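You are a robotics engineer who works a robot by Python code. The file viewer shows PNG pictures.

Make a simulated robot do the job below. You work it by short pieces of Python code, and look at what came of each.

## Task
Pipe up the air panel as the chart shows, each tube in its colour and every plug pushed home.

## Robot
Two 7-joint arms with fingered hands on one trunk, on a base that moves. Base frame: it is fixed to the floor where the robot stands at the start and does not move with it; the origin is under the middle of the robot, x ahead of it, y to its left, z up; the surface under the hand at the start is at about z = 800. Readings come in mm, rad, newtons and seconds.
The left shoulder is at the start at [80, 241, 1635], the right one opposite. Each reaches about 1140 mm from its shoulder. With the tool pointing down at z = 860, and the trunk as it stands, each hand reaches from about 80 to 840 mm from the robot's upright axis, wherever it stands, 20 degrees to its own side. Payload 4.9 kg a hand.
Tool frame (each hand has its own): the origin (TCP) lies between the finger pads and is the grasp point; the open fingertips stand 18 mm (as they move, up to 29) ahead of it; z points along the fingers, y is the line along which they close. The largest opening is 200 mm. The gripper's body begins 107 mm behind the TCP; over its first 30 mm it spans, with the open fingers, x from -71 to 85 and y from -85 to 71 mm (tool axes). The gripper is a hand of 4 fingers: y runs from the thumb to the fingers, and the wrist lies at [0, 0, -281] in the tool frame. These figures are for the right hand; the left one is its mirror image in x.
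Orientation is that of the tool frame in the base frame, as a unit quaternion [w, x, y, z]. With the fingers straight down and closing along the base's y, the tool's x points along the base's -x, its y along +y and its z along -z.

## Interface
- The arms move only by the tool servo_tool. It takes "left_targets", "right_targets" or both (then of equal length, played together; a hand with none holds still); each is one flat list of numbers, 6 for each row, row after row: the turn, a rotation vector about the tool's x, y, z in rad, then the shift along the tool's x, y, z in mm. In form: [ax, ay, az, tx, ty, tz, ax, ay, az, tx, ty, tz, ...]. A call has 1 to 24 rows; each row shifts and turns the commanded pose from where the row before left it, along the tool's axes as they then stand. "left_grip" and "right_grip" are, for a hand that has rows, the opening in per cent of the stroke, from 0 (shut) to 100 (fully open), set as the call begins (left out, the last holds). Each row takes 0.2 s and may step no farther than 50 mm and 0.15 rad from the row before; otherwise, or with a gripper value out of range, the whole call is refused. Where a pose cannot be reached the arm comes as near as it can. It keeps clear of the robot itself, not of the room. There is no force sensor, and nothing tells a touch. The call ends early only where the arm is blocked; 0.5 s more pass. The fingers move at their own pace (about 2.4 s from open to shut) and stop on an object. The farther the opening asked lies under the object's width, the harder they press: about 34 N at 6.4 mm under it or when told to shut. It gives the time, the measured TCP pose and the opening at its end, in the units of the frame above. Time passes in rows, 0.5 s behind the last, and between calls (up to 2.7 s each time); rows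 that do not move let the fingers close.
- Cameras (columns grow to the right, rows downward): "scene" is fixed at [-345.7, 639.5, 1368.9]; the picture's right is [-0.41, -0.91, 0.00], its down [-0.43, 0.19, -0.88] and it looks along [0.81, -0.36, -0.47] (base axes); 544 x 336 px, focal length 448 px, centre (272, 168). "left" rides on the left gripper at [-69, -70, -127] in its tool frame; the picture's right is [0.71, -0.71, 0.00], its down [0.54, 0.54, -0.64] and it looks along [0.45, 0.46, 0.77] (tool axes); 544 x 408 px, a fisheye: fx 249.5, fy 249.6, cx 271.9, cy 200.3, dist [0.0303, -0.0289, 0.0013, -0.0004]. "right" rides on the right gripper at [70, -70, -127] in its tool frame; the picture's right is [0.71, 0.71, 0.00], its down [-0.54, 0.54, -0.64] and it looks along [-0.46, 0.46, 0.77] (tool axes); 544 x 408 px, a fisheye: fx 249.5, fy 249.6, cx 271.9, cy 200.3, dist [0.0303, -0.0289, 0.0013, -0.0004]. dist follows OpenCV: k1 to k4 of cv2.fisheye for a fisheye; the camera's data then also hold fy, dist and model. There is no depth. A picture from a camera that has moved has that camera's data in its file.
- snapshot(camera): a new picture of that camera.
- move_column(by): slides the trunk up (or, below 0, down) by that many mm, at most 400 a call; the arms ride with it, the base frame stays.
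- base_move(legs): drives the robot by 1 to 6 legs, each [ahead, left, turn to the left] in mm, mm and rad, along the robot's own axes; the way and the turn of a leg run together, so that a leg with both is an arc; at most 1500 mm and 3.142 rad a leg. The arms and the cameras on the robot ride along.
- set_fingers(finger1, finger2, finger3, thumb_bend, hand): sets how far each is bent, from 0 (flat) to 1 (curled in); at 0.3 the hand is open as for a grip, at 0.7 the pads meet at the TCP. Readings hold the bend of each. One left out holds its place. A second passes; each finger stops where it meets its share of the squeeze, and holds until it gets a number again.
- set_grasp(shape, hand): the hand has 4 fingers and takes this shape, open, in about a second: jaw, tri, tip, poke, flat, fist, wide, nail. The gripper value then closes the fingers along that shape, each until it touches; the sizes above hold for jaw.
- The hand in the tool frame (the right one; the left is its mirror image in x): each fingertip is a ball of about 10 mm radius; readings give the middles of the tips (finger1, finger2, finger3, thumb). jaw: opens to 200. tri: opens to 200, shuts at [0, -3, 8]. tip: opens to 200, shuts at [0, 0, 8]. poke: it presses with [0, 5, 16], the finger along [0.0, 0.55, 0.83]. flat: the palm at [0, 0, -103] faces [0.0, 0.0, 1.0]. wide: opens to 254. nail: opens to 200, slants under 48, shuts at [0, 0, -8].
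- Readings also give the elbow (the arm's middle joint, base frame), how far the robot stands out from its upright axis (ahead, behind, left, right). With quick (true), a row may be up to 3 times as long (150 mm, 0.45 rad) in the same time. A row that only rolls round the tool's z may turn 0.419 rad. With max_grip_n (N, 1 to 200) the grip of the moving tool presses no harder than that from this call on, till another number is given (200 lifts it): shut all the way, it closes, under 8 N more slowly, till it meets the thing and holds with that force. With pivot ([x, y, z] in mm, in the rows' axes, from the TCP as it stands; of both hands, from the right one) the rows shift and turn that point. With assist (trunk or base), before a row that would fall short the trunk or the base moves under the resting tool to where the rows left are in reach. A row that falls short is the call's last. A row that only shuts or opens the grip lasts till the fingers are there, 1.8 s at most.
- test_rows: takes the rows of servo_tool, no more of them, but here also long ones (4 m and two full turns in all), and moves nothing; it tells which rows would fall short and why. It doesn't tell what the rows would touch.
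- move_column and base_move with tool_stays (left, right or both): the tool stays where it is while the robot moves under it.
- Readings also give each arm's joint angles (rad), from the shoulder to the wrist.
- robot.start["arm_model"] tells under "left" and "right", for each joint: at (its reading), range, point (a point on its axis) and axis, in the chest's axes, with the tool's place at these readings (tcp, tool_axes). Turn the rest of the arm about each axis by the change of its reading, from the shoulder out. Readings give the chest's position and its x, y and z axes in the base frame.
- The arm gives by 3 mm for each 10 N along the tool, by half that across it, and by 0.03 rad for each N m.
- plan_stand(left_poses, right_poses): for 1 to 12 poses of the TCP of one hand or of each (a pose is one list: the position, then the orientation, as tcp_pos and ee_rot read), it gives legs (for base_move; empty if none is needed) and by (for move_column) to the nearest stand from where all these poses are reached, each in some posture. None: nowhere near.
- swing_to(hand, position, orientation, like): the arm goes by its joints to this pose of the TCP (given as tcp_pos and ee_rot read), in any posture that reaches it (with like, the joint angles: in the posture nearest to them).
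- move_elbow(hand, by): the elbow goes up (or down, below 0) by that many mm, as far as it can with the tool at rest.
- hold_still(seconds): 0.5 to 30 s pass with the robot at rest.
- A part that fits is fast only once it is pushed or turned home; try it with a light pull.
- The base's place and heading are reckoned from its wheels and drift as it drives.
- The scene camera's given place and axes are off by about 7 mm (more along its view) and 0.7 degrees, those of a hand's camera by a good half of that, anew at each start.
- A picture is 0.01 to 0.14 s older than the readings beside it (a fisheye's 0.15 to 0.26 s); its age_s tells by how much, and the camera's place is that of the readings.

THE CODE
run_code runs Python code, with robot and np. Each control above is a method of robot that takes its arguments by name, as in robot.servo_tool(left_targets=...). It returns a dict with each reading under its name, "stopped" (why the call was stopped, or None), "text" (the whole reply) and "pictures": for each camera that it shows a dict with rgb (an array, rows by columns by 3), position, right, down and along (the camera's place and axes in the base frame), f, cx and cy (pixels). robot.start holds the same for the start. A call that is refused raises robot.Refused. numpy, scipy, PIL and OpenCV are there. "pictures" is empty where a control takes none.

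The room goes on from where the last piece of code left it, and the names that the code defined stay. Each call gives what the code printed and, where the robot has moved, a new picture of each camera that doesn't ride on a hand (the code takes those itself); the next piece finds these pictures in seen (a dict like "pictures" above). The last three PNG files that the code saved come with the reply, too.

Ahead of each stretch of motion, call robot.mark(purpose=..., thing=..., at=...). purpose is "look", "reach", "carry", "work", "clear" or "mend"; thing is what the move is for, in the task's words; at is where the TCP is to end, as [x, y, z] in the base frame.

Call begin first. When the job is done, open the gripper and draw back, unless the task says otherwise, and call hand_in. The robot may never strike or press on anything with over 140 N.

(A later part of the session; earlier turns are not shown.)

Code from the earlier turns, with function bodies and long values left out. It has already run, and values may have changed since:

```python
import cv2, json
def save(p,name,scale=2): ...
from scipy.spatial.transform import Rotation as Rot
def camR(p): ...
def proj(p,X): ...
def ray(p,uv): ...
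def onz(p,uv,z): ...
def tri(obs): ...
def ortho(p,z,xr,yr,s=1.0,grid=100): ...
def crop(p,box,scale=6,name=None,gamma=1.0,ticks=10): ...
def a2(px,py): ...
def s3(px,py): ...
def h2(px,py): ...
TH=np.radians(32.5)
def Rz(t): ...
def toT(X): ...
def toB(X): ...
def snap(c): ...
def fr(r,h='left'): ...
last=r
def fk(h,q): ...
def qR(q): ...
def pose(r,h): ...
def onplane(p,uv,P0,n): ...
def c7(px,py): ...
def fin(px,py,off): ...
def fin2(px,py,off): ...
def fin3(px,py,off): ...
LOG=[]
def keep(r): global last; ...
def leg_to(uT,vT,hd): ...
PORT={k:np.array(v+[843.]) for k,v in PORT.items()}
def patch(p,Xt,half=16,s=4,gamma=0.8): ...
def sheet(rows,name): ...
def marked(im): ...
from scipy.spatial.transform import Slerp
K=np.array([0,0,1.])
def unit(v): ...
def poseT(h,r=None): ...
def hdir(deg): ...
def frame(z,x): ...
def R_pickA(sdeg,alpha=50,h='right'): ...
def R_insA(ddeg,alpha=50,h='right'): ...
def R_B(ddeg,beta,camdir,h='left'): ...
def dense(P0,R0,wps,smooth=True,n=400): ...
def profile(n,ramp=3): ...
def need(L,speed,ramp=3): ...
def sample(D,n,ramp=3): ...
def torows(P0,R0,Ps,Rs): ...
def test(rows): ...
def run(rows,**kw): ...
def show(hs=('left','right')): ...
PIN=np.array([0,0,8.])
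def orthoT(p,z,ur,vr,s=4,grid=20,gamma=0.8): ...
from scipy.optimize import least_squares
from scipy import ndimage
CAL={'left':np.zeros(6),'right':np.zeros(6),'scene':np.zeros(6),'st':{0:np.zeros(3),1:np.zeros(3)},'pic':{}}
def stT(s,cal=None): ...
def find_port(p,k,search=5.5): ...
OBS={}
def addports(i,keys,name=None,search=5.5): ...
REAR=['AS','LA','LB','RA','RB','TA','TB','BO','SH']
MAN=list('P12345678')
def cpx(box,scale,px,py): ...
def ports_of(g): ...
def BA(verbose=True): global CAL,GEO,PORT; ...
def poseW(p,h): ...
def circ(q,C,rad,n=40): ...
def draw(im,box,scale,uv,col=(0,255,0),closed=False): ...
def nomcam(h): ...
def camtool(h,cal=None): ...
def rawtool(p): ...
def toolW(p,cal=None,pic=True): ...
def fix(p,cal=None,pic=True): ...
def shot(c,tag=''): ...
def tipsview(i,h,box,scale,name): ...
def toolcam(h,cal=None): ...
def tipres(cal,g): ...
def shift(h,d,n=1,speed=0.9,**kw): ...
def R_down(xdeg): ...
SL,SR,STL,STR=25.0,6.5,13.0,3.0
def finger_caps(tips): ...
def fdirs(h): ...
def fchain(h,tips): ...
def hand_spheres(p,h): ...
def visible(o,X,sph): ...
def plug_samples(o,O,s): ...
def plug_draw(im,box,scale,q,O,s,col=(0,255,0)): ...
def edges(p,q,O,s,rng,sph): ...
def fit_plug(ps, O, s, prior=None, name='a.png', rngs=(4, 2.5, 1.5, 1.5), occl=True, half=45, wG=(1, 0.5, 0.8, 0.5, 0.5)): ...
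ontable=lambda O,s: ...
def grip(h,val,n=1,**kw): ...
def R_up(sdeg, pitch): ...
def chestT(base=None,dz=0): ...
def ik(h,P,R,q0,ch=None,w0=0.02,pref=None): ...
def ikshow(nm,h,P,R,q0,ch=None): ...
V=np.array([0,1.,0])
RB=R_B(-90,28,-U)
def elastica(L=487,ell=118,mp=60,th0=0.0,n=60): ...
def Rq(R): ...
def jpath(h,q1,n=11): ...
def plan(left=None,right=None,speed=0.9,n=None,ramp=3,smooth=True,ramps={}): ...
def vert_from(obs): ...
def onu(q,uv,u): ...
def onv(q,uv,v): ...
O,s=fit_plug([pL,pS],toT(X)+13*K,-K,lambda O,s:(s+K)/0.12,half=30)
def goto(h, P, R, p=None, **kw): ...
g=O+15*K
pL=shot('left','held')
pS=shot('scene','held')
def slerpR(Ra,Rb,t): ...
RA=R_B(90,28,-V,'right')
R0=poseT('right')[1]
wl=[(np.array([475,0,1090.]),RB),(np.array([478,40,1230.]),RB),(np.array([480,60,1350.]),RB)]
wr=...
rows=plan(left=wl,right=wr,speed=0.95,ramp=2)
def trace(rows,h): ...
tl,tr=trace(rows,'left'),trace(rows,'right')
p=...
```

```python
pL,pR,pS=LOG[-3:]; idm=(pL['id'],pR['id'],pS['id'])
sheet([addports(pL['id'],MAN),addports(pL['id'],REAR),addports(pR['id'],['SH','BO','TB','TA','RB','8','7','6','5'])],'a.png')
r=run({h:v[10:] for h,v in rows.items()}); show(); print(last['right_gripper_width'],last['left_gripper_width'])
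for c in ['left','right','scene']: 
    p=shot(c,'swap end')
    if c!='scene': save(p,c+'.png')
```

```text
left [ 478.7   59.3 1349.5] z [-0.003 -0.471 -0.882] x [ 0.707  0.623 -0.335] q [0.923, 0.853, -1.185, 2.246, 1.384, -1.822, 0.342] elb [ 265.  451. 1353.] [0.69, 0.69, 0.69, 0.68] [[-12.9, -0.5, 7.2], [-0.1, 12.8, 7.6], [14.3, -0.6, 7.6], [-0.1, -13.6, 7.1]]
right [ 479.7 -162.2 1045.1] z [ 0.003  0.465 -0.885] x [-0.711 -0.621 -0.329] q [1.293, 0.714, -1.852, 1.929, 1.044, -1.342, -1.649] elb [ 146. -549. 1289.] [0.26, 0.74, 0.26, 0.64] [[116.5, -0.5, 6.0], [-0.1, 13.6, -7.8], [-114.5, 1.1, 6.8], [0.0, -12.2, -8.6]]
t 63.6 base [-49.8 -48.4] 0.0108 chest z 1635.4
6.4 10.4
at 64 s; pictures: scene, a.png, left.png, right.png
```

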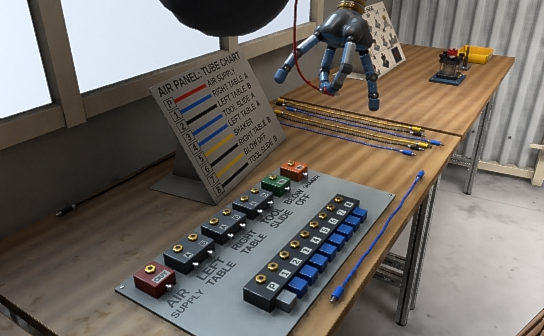

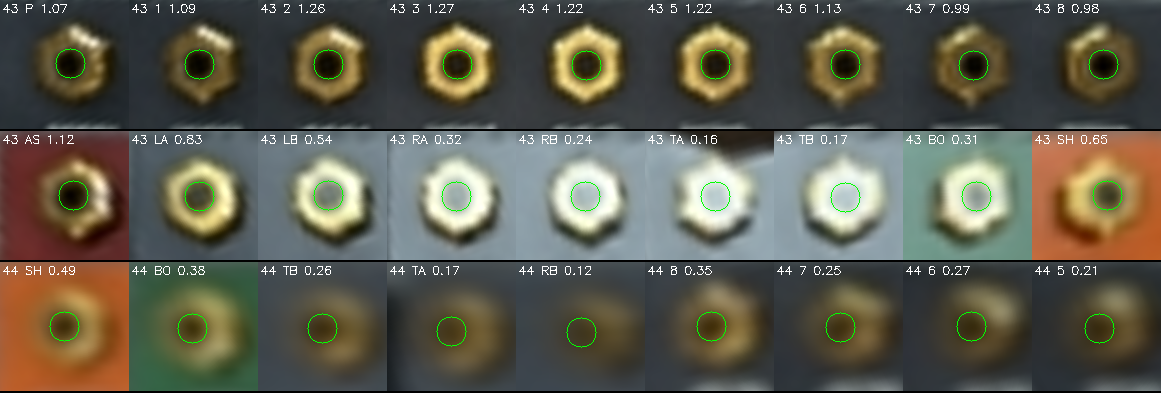

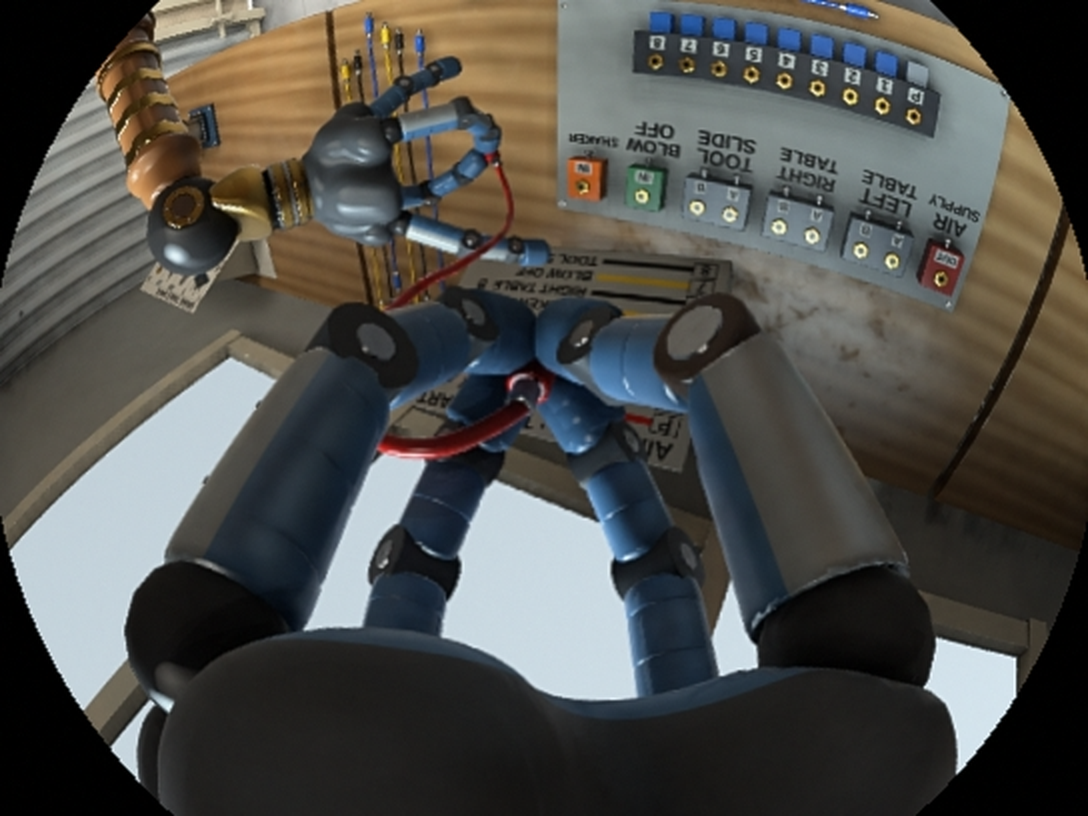

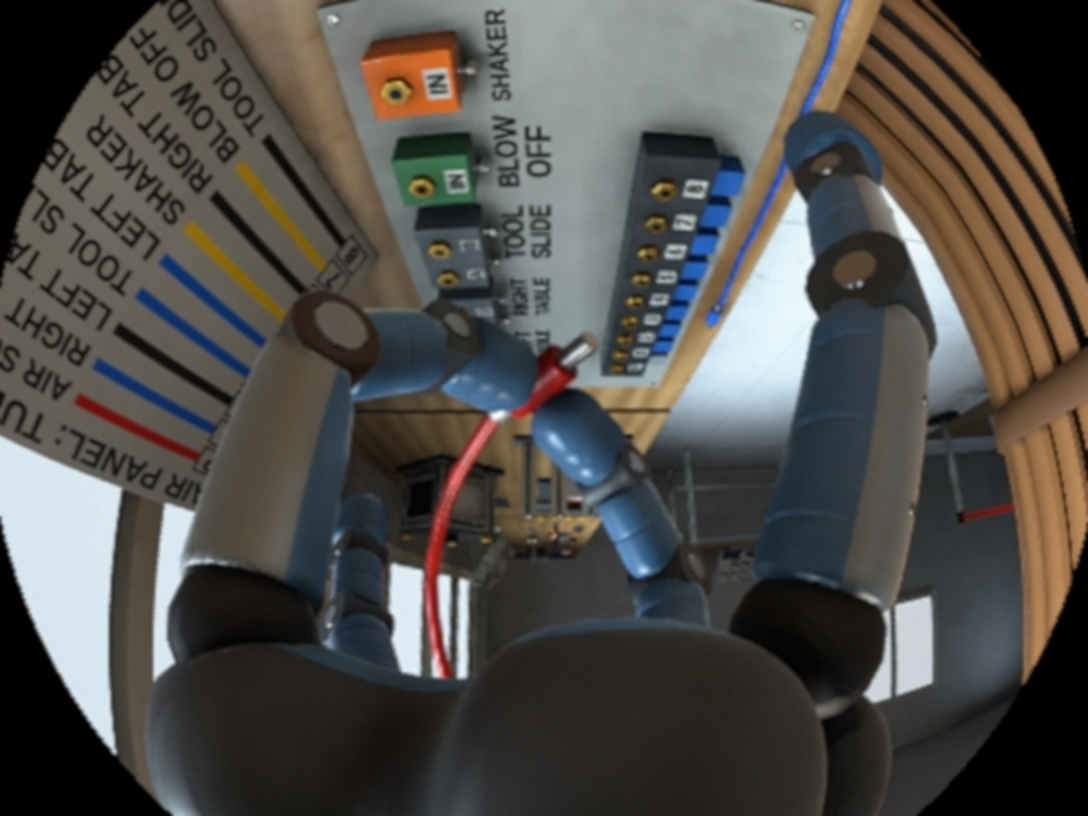

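```python
for k in['TA','RB','TB','5','6','7']: OBS.pop((44,k),None)
idR=LOG[-2]['id']; idL=LOG[-3]['id']
robot.mark(purpose="reach",thing="red tube's second plug",at=toB([480,-70,980]).round().tolist())
r=keep(robot.set_grasp(shape='jaw',hand='right')); fr(r,'right')
for c in ['left','right','scene']: 
    p=shot(c,'released'); save(p,c+'.png')
```

```text
64.5 192.7 [0.3, 0.33, 0.3, 0.32] [[109.4, 0.1, 8.4], [-0.1, 103.4, 10.3], [-109.8, 0.5, 8.0], [0.2, -104.4, 9.8]]
at 66 s; pictures: scene, left.png, right.png, scene.png
```

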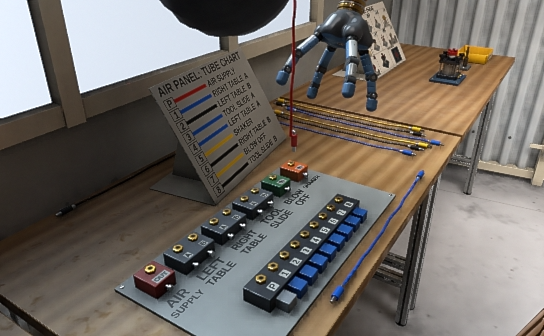

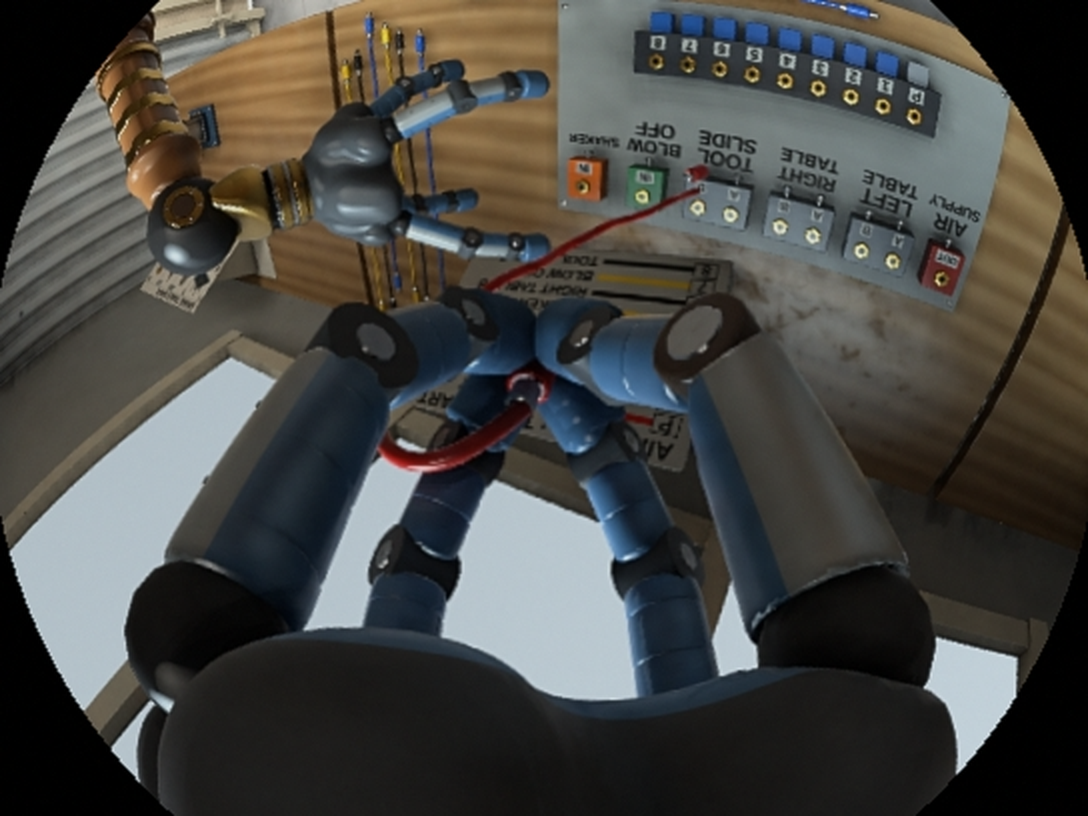

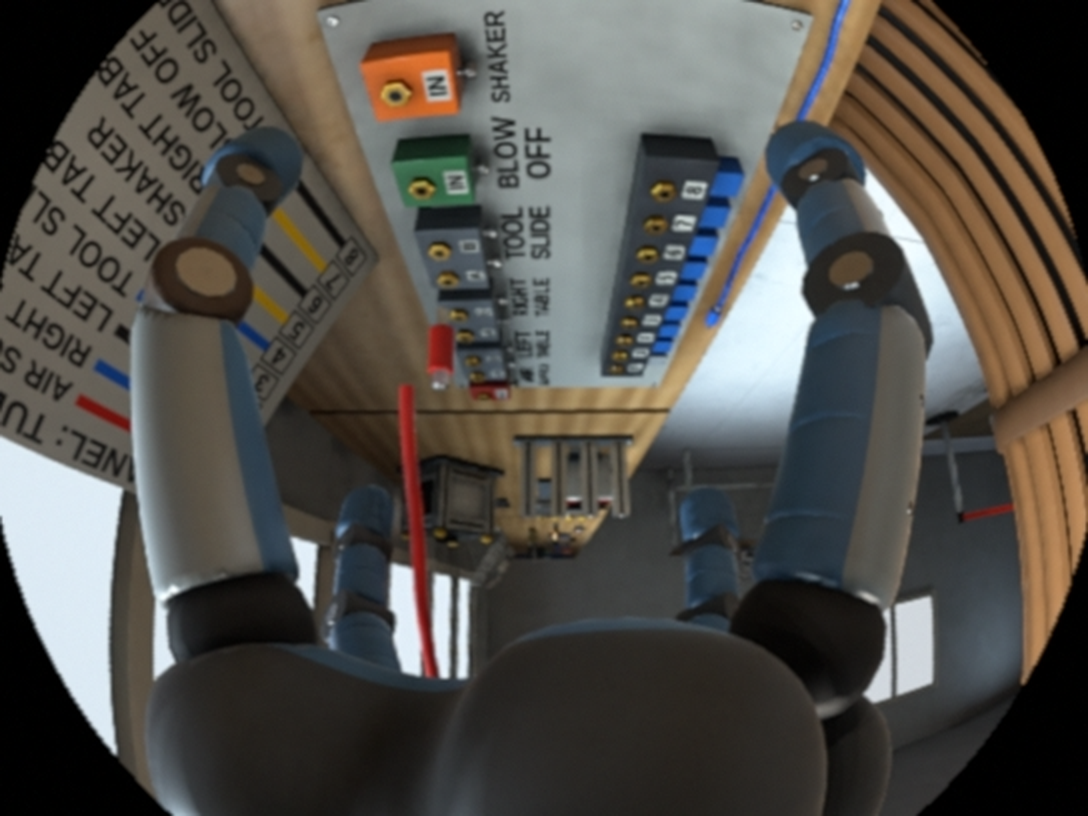

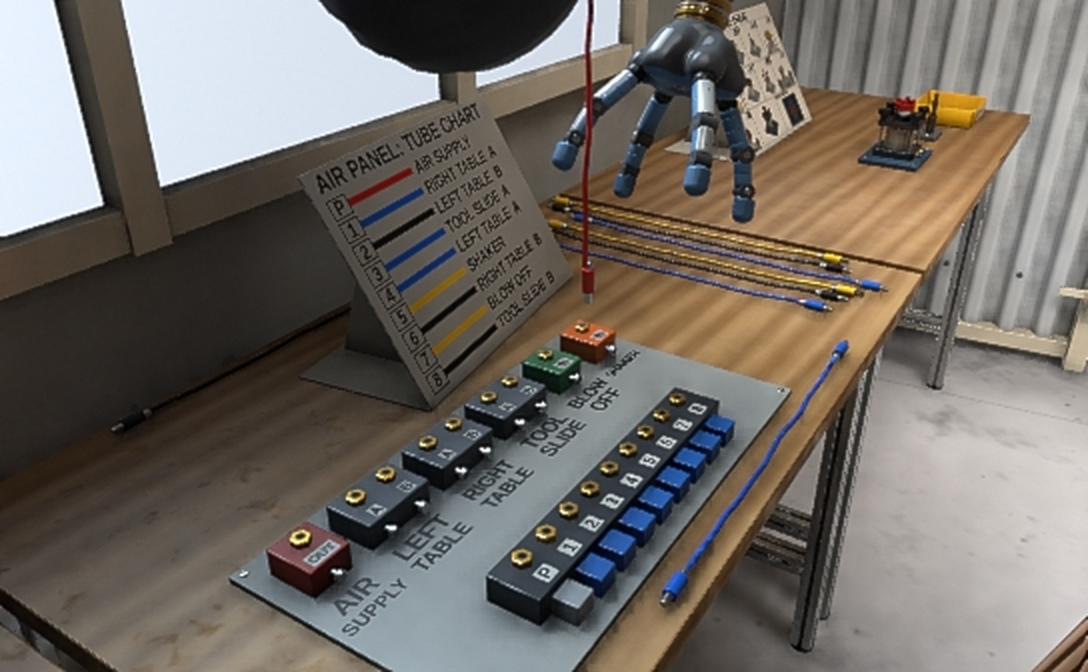

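```python
ims=[]
for i in range(2):
    pL=shot('left','hang1'); pR=shot('right','hang1'); pS=shot('scene','hang1')
    ims.append([crop(pR,(170,130,290,250),4,None,0.8),crop(pS,(265,105,325,165),8,None,0.8),crop(pL,(290,60,370,140),6,None,0.8)])
    if i==0: r=keep(robot.hold_still(seconds=0.5)); print(r['time'])
sheet(ims,'a.png')
```

```text
69.1
at 69 s; pictures: scene, a.png
```

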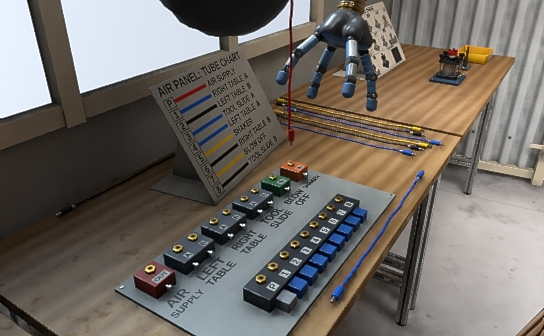

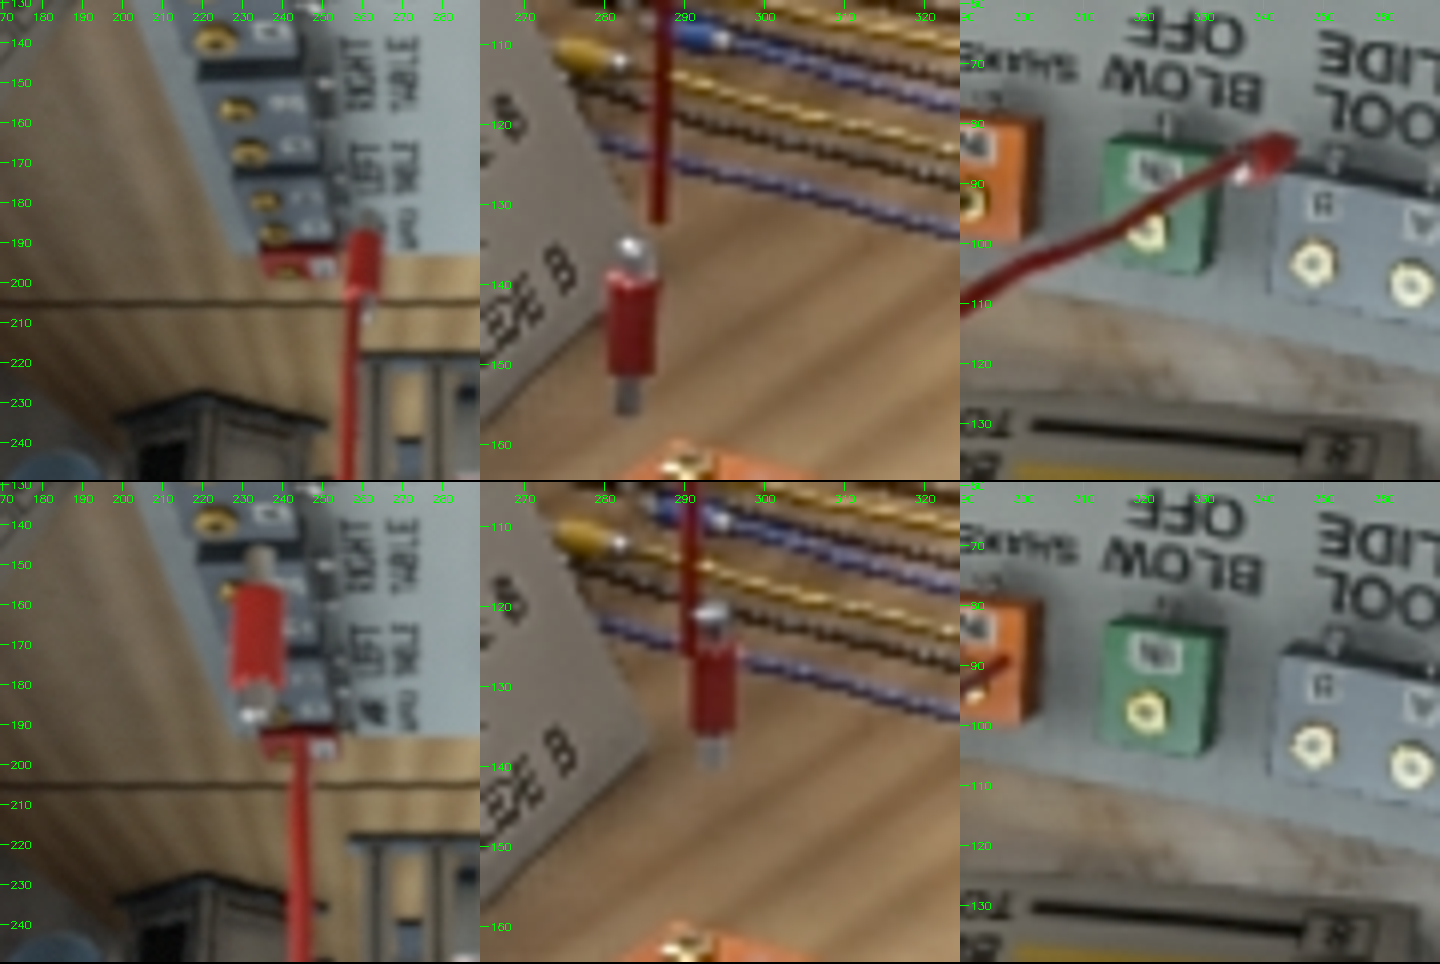

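```python
ims=[]
for i in range(8):
    r=keep(robot.hold_still(seconds=1.0)); pS=snap('scene'); pR=snap('right')
    a=crop(pS,(265,105,325,165),5,None,0.8); cv2.putText(a,str(r['time']),(30,290),0,0.6,(255,255,255),1)
    ims.append(np.vstack([a,crop(pR,(190,130,290,230),3,None,0.8)]))
sheet([ims[:4],ims[4:]],'a.png')
```

```text
at 81 s; pictures: scene, a.png
```

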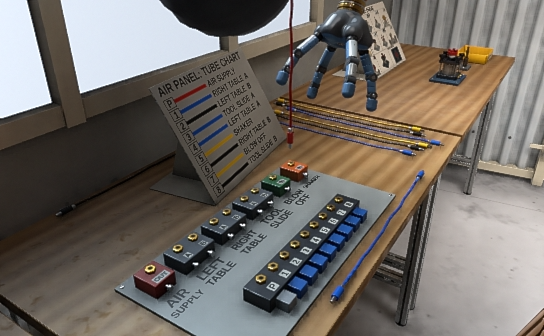

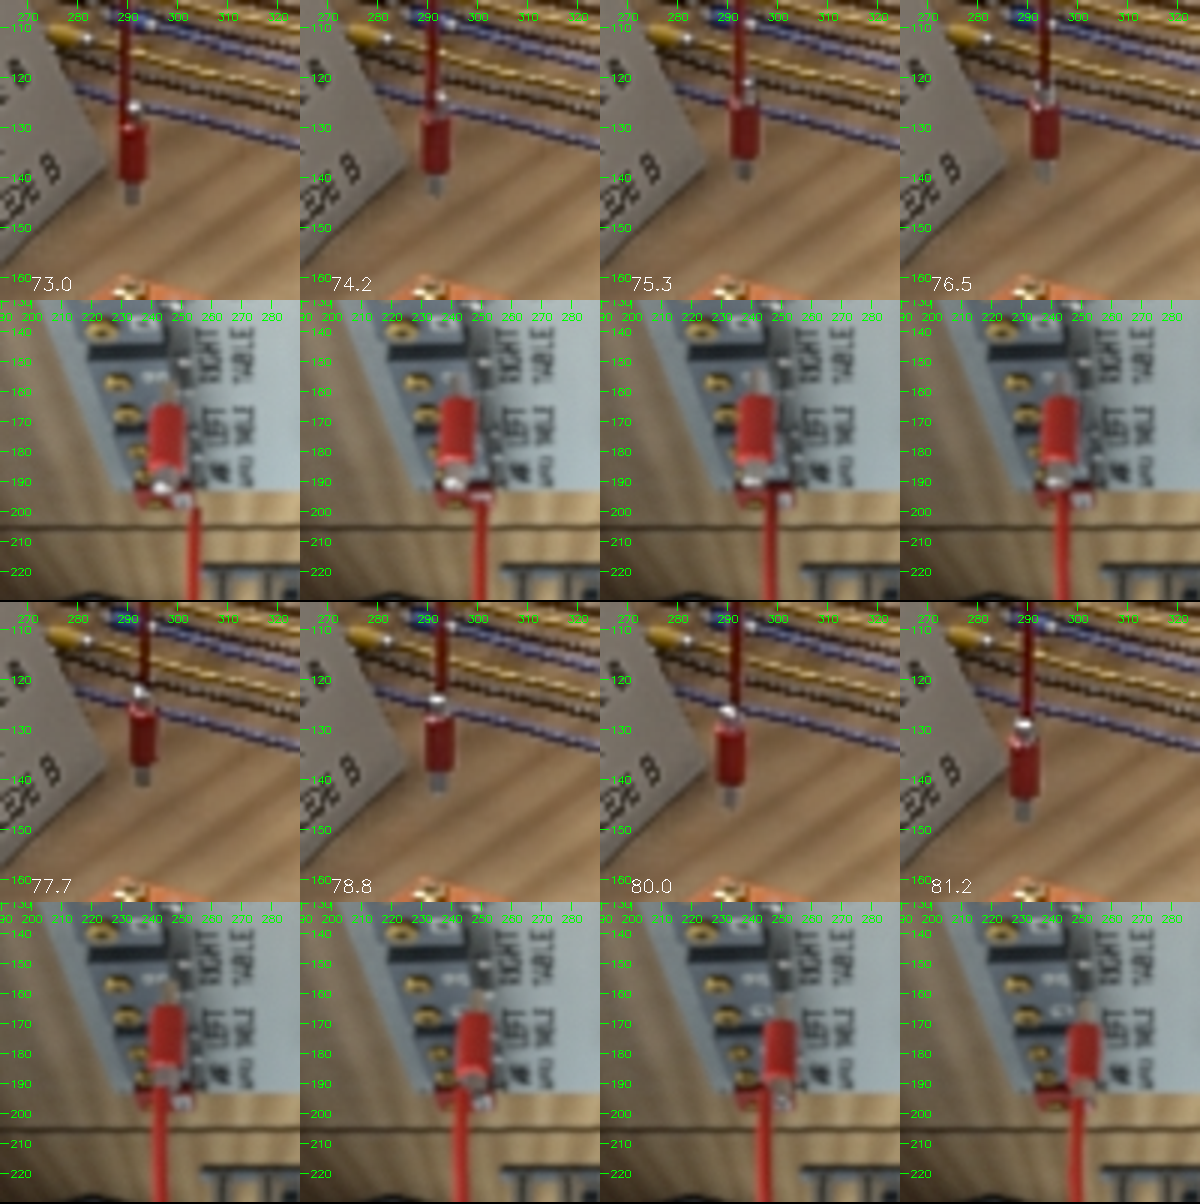

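```python
pR=shot('right','hang1'); pS=shot('scene','hang1')
row=addports(pR['id'],['SH','BO','TB','TA','8','7','6','5']); BA()
X,e=tri([(fix(pR),(249,178)),(fix(pS),(291,135.5))]); X=toT(X); print(X,e)
g=X+2.5*K; pre=g-RA[:,2]*30-RA@PIN
robot.mark(purpose="reach",thing="red tube's second plug",at=toB(g-RA@PIN).round().tolist())
r=goto('right',pre,RA,pR,speed=0.4,right_grip=35,max_grip_n=30)
r=keep(robot.hold_still(seconds=8)); show(['right'])
ims=[]
for i in range(3):
    if i: r=keep(robot.hold_still(seconds=0.6))
    pS=shot('scene','pre1'); pR=shot('right','pre1')
    ims.append(np.vstack([crop(pS,(265,105,325,165),7,None,0.8),crop(pR,(200,110,340,250),3,None,0.8)]))
sheet([ims,row],'a.png')
```

```text
left [ 3.5  0.2  3.6 -1.3  0.   2.4] sd [0.4 0.4 0.5 1.2 1.3 1.2]
right [ 4.2 -0.9 -5.   0.5 -1.1 -0.2] sd [0.5 0.4 0.6 1.5 1.4 1.4]
scene [ 3.2 -0.1  1.1  0.4  2.2  3.4] sd [1.5 1.8 1.4 1.8 1.5 1.5]
stands {0: array([ 1.5, -1.3, -2.6]), 1: array([0., 0., 0.])}
geo [ 3.87718e+02  2.45332e+02  4.00000e-03  3.78940e+01  1.76528e+02
  8.45312e+02  8.07892e+02 -8.50710e+01 -1.58130e+01  2.59030e+01
  8.87910e+01  1.30610e+02  1.93560e+02  2.35453e+02  3.09156e+02
  3.93783e+02] sd [0.38 0.39 0.   0.05 0.23 0.51 1.02]
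rms {0: 0.12, 3: 0.08, 4: 0.11, 5: 0.18, 6: 0.09, 7: 0.15, 8: 0.14, 9: 0.45, 11: 0.65, 34: 0.12, 43: 0.1, 44: 0.08, 58: 0.11}
[504.38566627 -43.5205639  972.87639531] [array([ 0.1, -0.1]), array([-0.1, -0.1])]
right [ 501.9  -61.5 1008.5] z [-0.001  0.467 -0.884] x [-0.705 -0.628 -0.33 ] q [1.021, 0.625, -1.754, 1.777, 0.949, -1.278, -1.576] elb [ 200. -481. 1266.] [0.56, 0.56, 0.56, 0.56] [[43.9, -0.4, 8.0], [0.3, 45.4, 8.4], [-44.4, -0.4, 7.8], [-0.3, -44.5, 8.1]]
t 91.5 base [-49.8 -48.4] 0.0108 chest z 1634.8
at 93 s; pictures: scene, a.png
```

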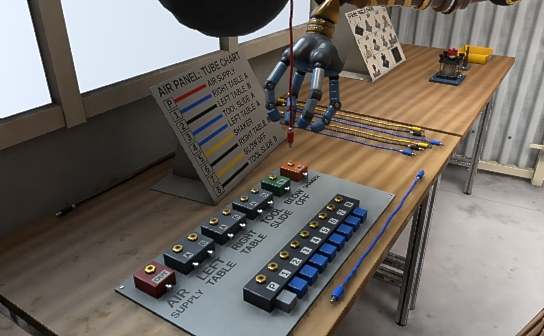

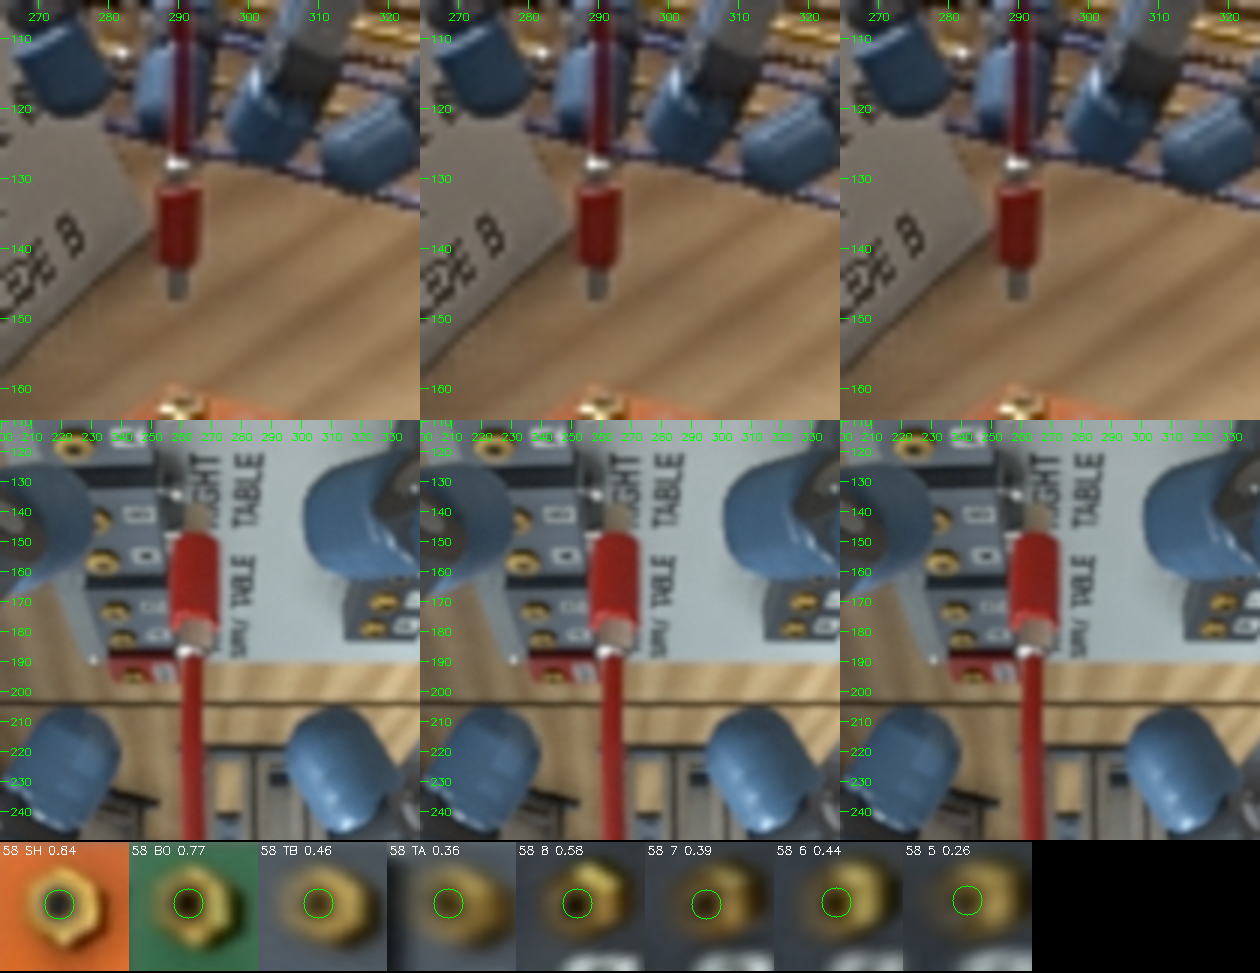

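```python
X,e=tri([(fix(pR),(264.5,163)),(fix(pS),(289.5,136.5))]); X=toT(X)
O,s=fit_plug([pR,pS],X-12.5*K,-K,lambda O,s:(s+K)/0.12,half=30)
g=O+16*K
r=goto('right',g-RA@PIN,RA,pR,speed=0.3,right_grip=25)
r=grip('right',0); show(['right']); print(last['right_gripper_width'])
pR=shot('right','held'); tipsview(pR['id'],'right',(190,110,350,270),6,'b.png')
pS=shot('scene','held'); crop(pS,(255,80,355,180),9,'c.png',0.7)
```

```text
plug O [504.07 -38.54 960.86] s [-0.008  0.028 -1.   ] sd [0.14 0.42 0.27] [1.5 0.9] n [35, 36] cost 16.2
right [504.4 -43.4 983.9] z [-0.003  0.476 -0.88 ] x [-0.704 -0.626 -0.336] q [0.972, 0.595, -1.744, 1.707, 0.935, -1.229, -1.597] elb [ 204. -464. 1261.] [0.69, 0.68, 0.68, 0.68] [[13.3, 0.0, 7.9], [-0.3, 14.7, 8.6], [-14.6, -0.9, 6.9], [0.3, -13.0, 7.8]]
t 96.4 base [-49.8 -48.4] 0.0108 chest z 1634.8
8.9
at 97 s; pictures: scene, a.png, b.png, c.png
```

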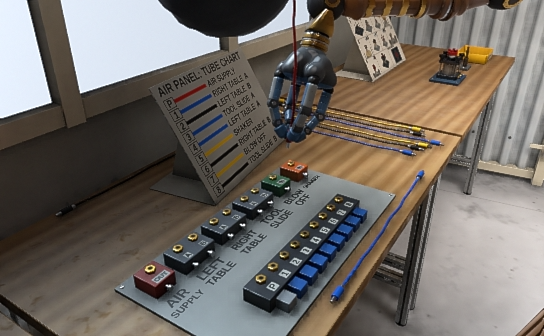

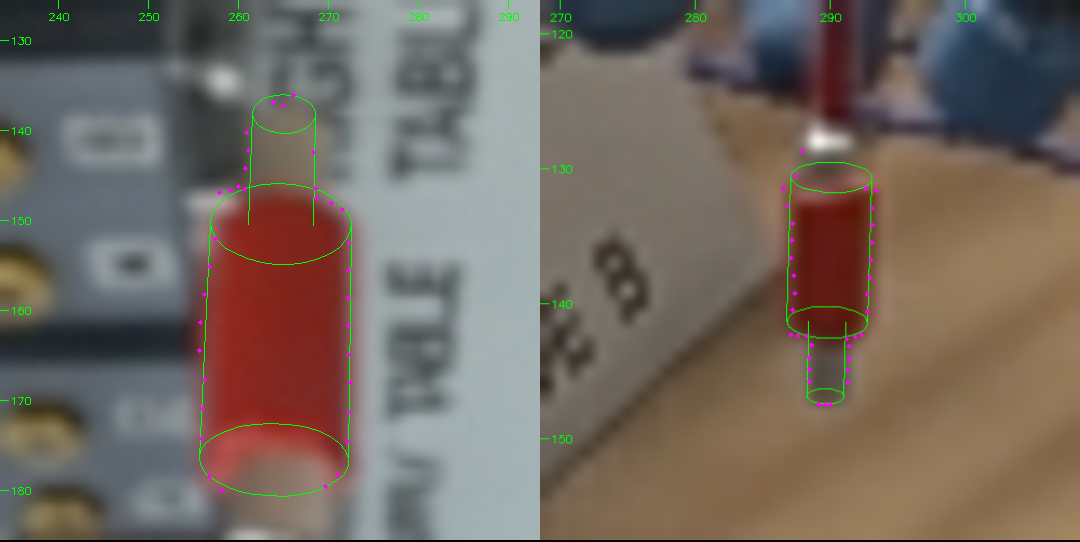

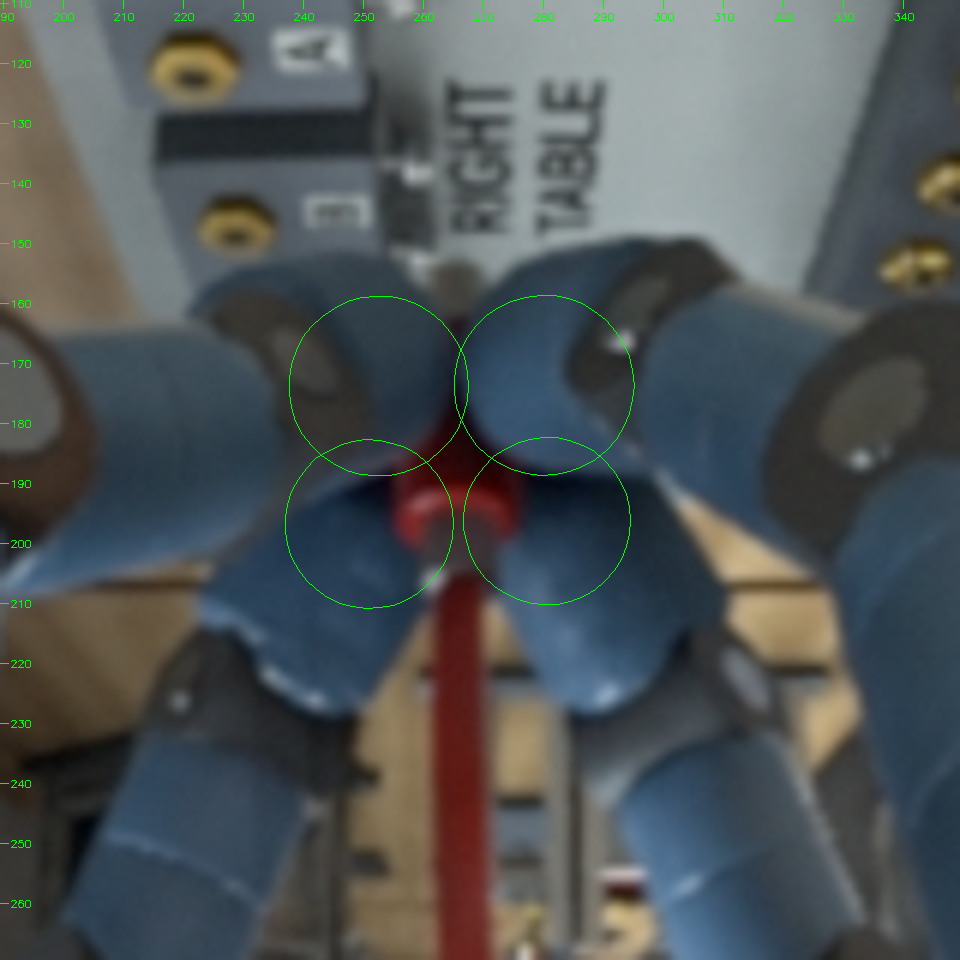

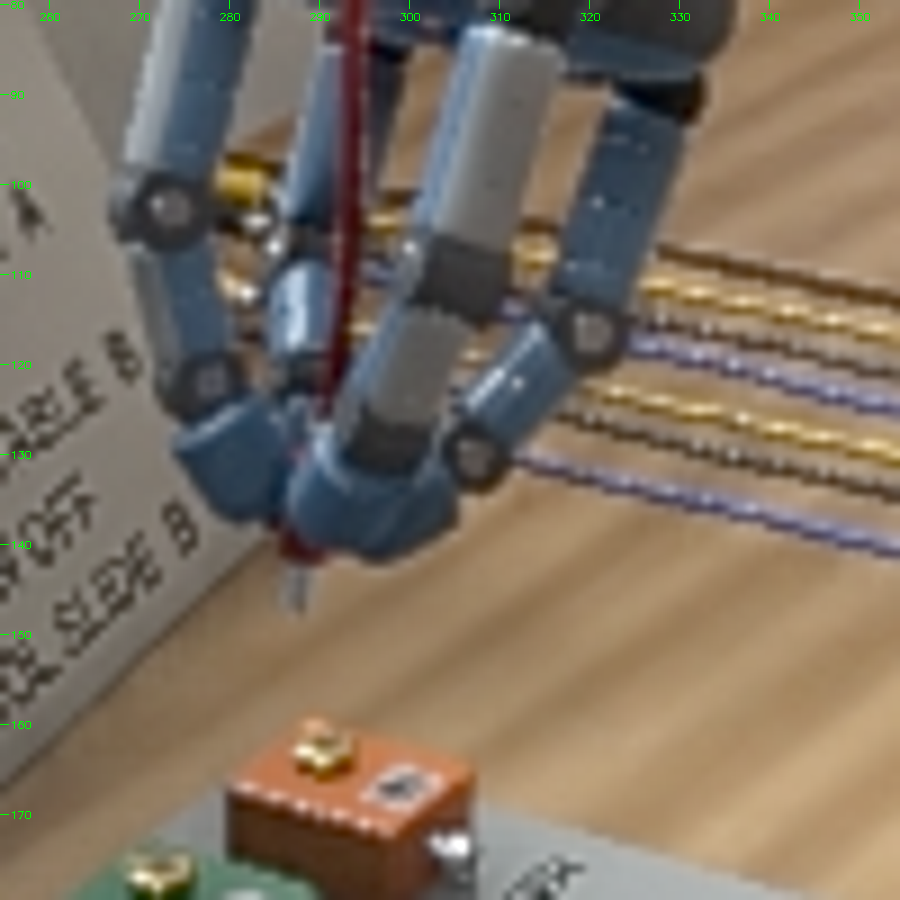

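```python
FL,FR=8.5,4.0
PLUGGED=set()
def hand_spheres(p,h,rad=12.5,tiprad=10.8,PR=None):
    P,R=PR or (toolW(p) if p['cam']==h else poseW(p,h)); S_=[]
    for ch in fchain(h,p['r'][h+'_fingertips']):
        for j,(a,b) in enumerate(zip(ch[:-1],ch[1:])):
            for t in np.linspace(0,1,8): S_.append(np.r_[P+R@(a+(b-a)*t),rad if j<2 else rad+(tiprad-rad)*t])
    if p['cam']!=h:
        for z,rr in((-135,62),(-180,45),(-230,45),(-281,52)): S_.append(np.r_[P+R@np.array([0,0,z]),rr])
        S_.append(np.r_[P+R@(nomcam(h)[0]+[0,0,-8]),18])
    else:
        for e in fdirs(h): S_.append(np.r_[P+R@(e*45+[0,0,-128]),27])
    return np.array(S_)
def vis_ports(p,maxd=480):
    q=fix(p); sph=np.vstack([hand_spheres(p,h,15,14) for h in('left','right')]); out=[]
    for k,X in PORT.items():
        if k in PLUGGED: continue
        Xb=toB(X); d=Xb-q['position']; D=np.linalg.norm(d); uv=proj(q,Xb)
        if D>maxd or -d[2]/D<0.5 or not(12<uv[0]<532 and 10<uv[1]<300) or np.hypot(uv[0]-272,uv[1]-200)>262: continue
        if visible(q['position'],Xb+np.array([[0,0,0],[6,0,0],[-6,0,0],[0,6,0],[0,-6,0]]),sph).all(): out.append(k)
    return out
def pnp(p,keys=None,store=True,sig=(0.7,1.5),minscore=0.4,quiet=False):
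    i=p['id']; CAL['pic'].pop(i,None); keys=vis_ports(p) if keys is None else keys; ob={}
    for k in keys:
        uv,sc_,X,_=find_port(p,k,4.5)
        if sc_>minscore: ob[k]=uv
    if not ob: print('pnp',i,'no ports'); return
    X=toB(np.array([PORT[k] for k in ob])); Y=np.array(list(ob.values()))
    def res(d):
        CAL['pic'][i]=d; return np.r_[((proj(fix(p),X)-Y)/0.25).ravel(),d[:3]/sig[0],d[3:]/sig[1]]
    s=least_squares(res,np.zeros(6),loss='soft_l1',f_scale=1.5); e=np.linalg.norm(res(s.x)[:-6].reshape(-1,2),axis=1)*0.25
    if store:
        for k,ee in zip(ob,e):
            if ee<0.7: OBS[(i,k)]=ob[k]
    if not quiet: print('pnp',i,p['cam'],toT(s.x[:3]).round(2),s.x[3:].round(1),{k:round(float(a),2) for k,a in zip(ob,e)})
def plug_samples2(o,O,s):
    v=O-o; n=unit(np.cross(s,v)); m=np.cross(n,s); m=m*np.sign(m@v); X=[];N=[];G=[]  # m: radial, away from the camera
    f=np.sign(v@s)   # >0: stem points away from the camera
    def add(x,nn,g): X.append(x);N.append(nn);G.append(g)
    for sg in(1,-1):
        for a in np.linspace(-SL+1.5,-1.5,9): add(O+s*a+sg*n*SR,sg*n,0)
        for a in np.linspace(1.5,STL-2,6): add(O+s*a+sg*n*STR,sg*n,1)
        for a in np.linspace(-SL-FL+1.5,-SL-1.5,3): add(O+s*a+sg*n*FR,sg*n,5)
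    for t in np.radians([-60,-40,-20,0,20,40,60]):
        e=np.sin(t)*n-f*np.cos(t)*m; add(O+SR*e,e,2)
        e=np.sin(t)*n-np.cos(t)*m; add(O-s*SL+SR*e,e,3)
        if abs(t)>0.8: e=np.sin(t)*n+np.cos(t)*m; add(O-s*SL+SR*e,e,3)
        if f>0: e=np.sin(t)*n-np.cos(t)*m; add(O-s*SL+FR*e,e,6)
    for t in np.radians([-45,-22,0,22,45]):
        e=np.sin(t)*n-f*np.cos(t)*m; add(O+s*(STL-0.4)+(STR-0.3)*e,e,4)
    return np.array(X),np.array(N),np.array(G)
def self_vis(o,O,s,X):
    d=o-X; d/=np.linalg.norm(d,axis=1)[:,None]; ok=np.ones(len(X),bool)
    for t in np.arange(1,40,0.7):
        Y=X+d*t-O; a=Y@s; rr=np.linalg.norm(Y-a[:,None]*s,axis=1)
        lim=np.where(a>STL,0,np.where(a>0,STR,np.where(a>-SL,SR,np.where(a>-SL-FL,FR,3.0))))
        ok&=~(rr<lim-0.35)
    return ok
def edges2(p,q,O,s,rng,sph):
    X,N,G=plug_samples2(q['position'],O,s); uv=proj(q,X); nn=np.zeros_like(uv)
    for j in range(len(X)):
        T=s if G[j] in(0,1,5) else np.cross(s,N[j]); d=proj(q,X[j]+T*0.3)-uv[j]; nn[j]=unit([-d[1],d[0]])
    ok=self_vis(q['position'],O,s,X)
    if sph is not None: ok&=visible(q['position'],X,sph)
    ts=np.arange(-rng,rng+0.01,0.1); img=np.sqrt(np.asarray(p['rgb']).astype(np.float32))
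    if 'spl' not in p: p['spl']=[ndimage.spline_filter(img[...,k]) for k in range(3)]
    def samp(off):
        c=uv[:,None]+nn[:,None]*(ts[None,:,None]+off); return np.stack([ndimage.map_coordinates(p['spl'][k],[c[...,1],c[...,0]],order=3,prefilter=False,mode='nearest') for k in range(3)],-1)
    g=np.linalg.norm(samp(0.6)-samp(-0.6),axis=-1)*np.exp(-0.5*(ts/(rng*0.9))**2)
    j=g.argmax(1); ok&=(j>0)&(j<len(ts)-1)&(g.max(1)>0.4)
    return ok,uv+nn*ts[j][:,None],nn,G
def plug_draw(im,box,scale,q,O,s,col=(0,255,0)):
    o=q['position']; n=unit(np.cross(s,O-o)); m=np.cross(n,s); t=np.linspace(0,2*np.pi,30)[:,None]
    for a,b,r_,cs in[(-SL,0,SR,(-SL,0)),(0,STL,STR,(STL,)),(-SL-FL,-SL,FR,(-SL-FL,))]:
        for sg in(1,-1): draw(im,box,scale,proj(q,np.array([O+s*a+sg*n*r_,O+s*b+sg*n*r_])),col)
        for c in cs: draw(im,box,scale,proj(q,O+s*c+r_*(np.cos(t)*n+np.sin(t)*m)),col)
HOLD={}
def fit_hand(h,views,O,s,name='a.png',rngs=(2.5,1.5,1.5),pts=(),axial=None,show_only=False,csig=0.7):
    # views: (picture, picture of hand h's own camera at the same time); O,s in the tool frame
    O=np.array(O,float); s=unit(s); W=[toolW(o) for p,o in views]; qs=[fix(p) for p,o in views]; O0,s0=O.copy(),s.copy()
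    oth='left' if h=='right' else 'right'
    sph=[np.vstack([hand_spheres(o,h) if p['cam']==h else hand_spheres(p,h,PR=w),hand_spheres(p,oth)]) for (p,o),w in zip(views,W)]
    tp=np.array(views[0][1]['r'][h+'_fingertips']); cen=np.array([(tp[0,0]+tp[2,0])/2,(tp[1,1]+tp[3,1])/2,tp[:,2].mean()])
    wG=np.array([1,0.8,0.8,0.8,0.8,0.6,0.6])
    for rng in rngs:
        E=[edges2(p,q,P+R@O,R@s,rng if p['cam']==h else min(rng,1.3),S_) for (p,o),q,(P,R),S_ in zip(views,qs,W,sph)]
        if show_only: break
        def un(x): return O+x[:3],unit(s+np.array([x[3],x[4],0]))
        def res(x):
            O1,s1=un(x); out=[]
            for q,(P,R),(ok,t,nn,G) in zip(qs,W,E):
                X,_,_=plug_samples2(q['position'],P+R@O1,R@s1); out.append((((proj(q,X)-t)*nn).sum(1)*wG[G]/0.6)[ok])
            for j,a,uv,sg in pts: P,R=W[j]; out.append((proj(qs[j],P+R@(O1+s1*a))-uv)/sg)
            d=cen-O1; out+=[(d-s1*(d@s1))/csig,(s1-s0)/0.3]
            if axial is not None: out.append([(-(d@s1)-axial)/1.2])
            return np.concatenate(out)
        sol=least_squares(res,np.zeros(5),loss='soft_l1',f_scale=1.0); O,s=un(sol.x)
    ims=[]
    for (p,o),q,(P,R),(ok,t,nn,G) in zip(views,qs,W,E):
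        c=proj(q,P+R@(O-s*8)); D=np.linalg.norm(P-q['position']); hf=int(np.clip(q['f']*27/D,14,38)); sc=560//(2*hf)+1; box=(int(c[0])-hf,int(c[1])-hf,int(c[0])+hf,int(c[1])+hf)
        raw=crop(p,box,sc,None,0.65,ticks=5 if hf<25 else 10); im=raw.copy(); plug_draw(im,box,sc,q,P+R@O,R@s)
        for uv in t[ok]: cv2.circle(im,tuple(((uv-box[:2]+0.5)*sc).astype(int).tolist()),2,(255,0,255),-1)
        ims.append(np.vstack([cv2.resize(a,(480,480),interpolation=cv2.INTER_AREA) for a in(raw,im)]))
    if name: sheet([ims],name)
    if not show_only:
        cov=np.linalg.inv(sol.jac.T@sol.jac); J=np.c_[np.eye(3),STL*np.eye(3)[:,:2]]; d=cen-O
        print(h,'O',O.round(2),'s',s.round(3),'tilt %.1f'%np.degrees(np.arccos(s[2])),'tip',(O+s*STL).round(2),'sd tip',np.sqrt(np.diag(J@cov@J.T)).round(2),'sd ang',np.degrees(np.sqrt(np.diag(cov)[3:])).round(1),'axial %.1f'%(-d@s),'off',(d-s*(d@s)).round(1),'n',[int(e[0].sum()) for e in E])
        HOLD[h]=(O,s)
    return O,s
def guess(h,R0,al,ax): 
    d=R0.T@(-K); e=unit([d[0],d[1],0]); s=np.sin(np.radians(al))*e+np.cos(np.radians(al))*K; return np.array([0,0,7.7])+s*ax,s
pnp(pR)
fit_hand('right',[(pR,pR),(pS,pR)],*guess('right',RA,16,16),name='a.png',axial=16)
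pnp(LOG[43],store=False)
fit_hand('left',[(LOG[43],LOG[43]),(LOG[44],LOG[43]),(LOG[45],LOG[43])],*guess('left',RB,12,14.5),name='b.png',axial=14.5)
```

```text
pnp 66 right [ 0.21 -0.01 -0.29] [0.4 0.8 0. ] {'5': 0.19, '6': 0.23, '7': 0.06, '8': 0.42, 'TA': 0.05, 'TB': 0.06, 'BO': 0.11}
right O [ 2.23 -3.29 23.28] s [ 0.177 -0.208  0.962] tilt 15.9 tip [ 4.54 -6.   35.78] sd tip [0.33 0.36 0.38] sd ang [0.6 0.6] axial 16.3 off [-0.   0.8  0.2] n [37, 34]
pnp 43 left [-0.01  0.7   0.01] [ 0.8  0.5 -0.1] {'P': 0.08, '1': 0.05, '2': 0.03, '3': 0.02, '4': 0.16, '5': 0.01, '6': 0.15, '7': 0.02, '8': 0.13, 'LB': 0.11}
left O [ 2.63 -3.16 21.34] s [ 0.152 -0.188  0.97 ] tilt 14.0 tip [ 4.62 -5.61 33.95] sd tip [0.6  0.66 0.33] sd ang [1.  1.1] axial 14.4 off [ 0.3  0.1 -0. ] n [24, 39, 9]
at 97 s; pictures: a.png, b.png
```

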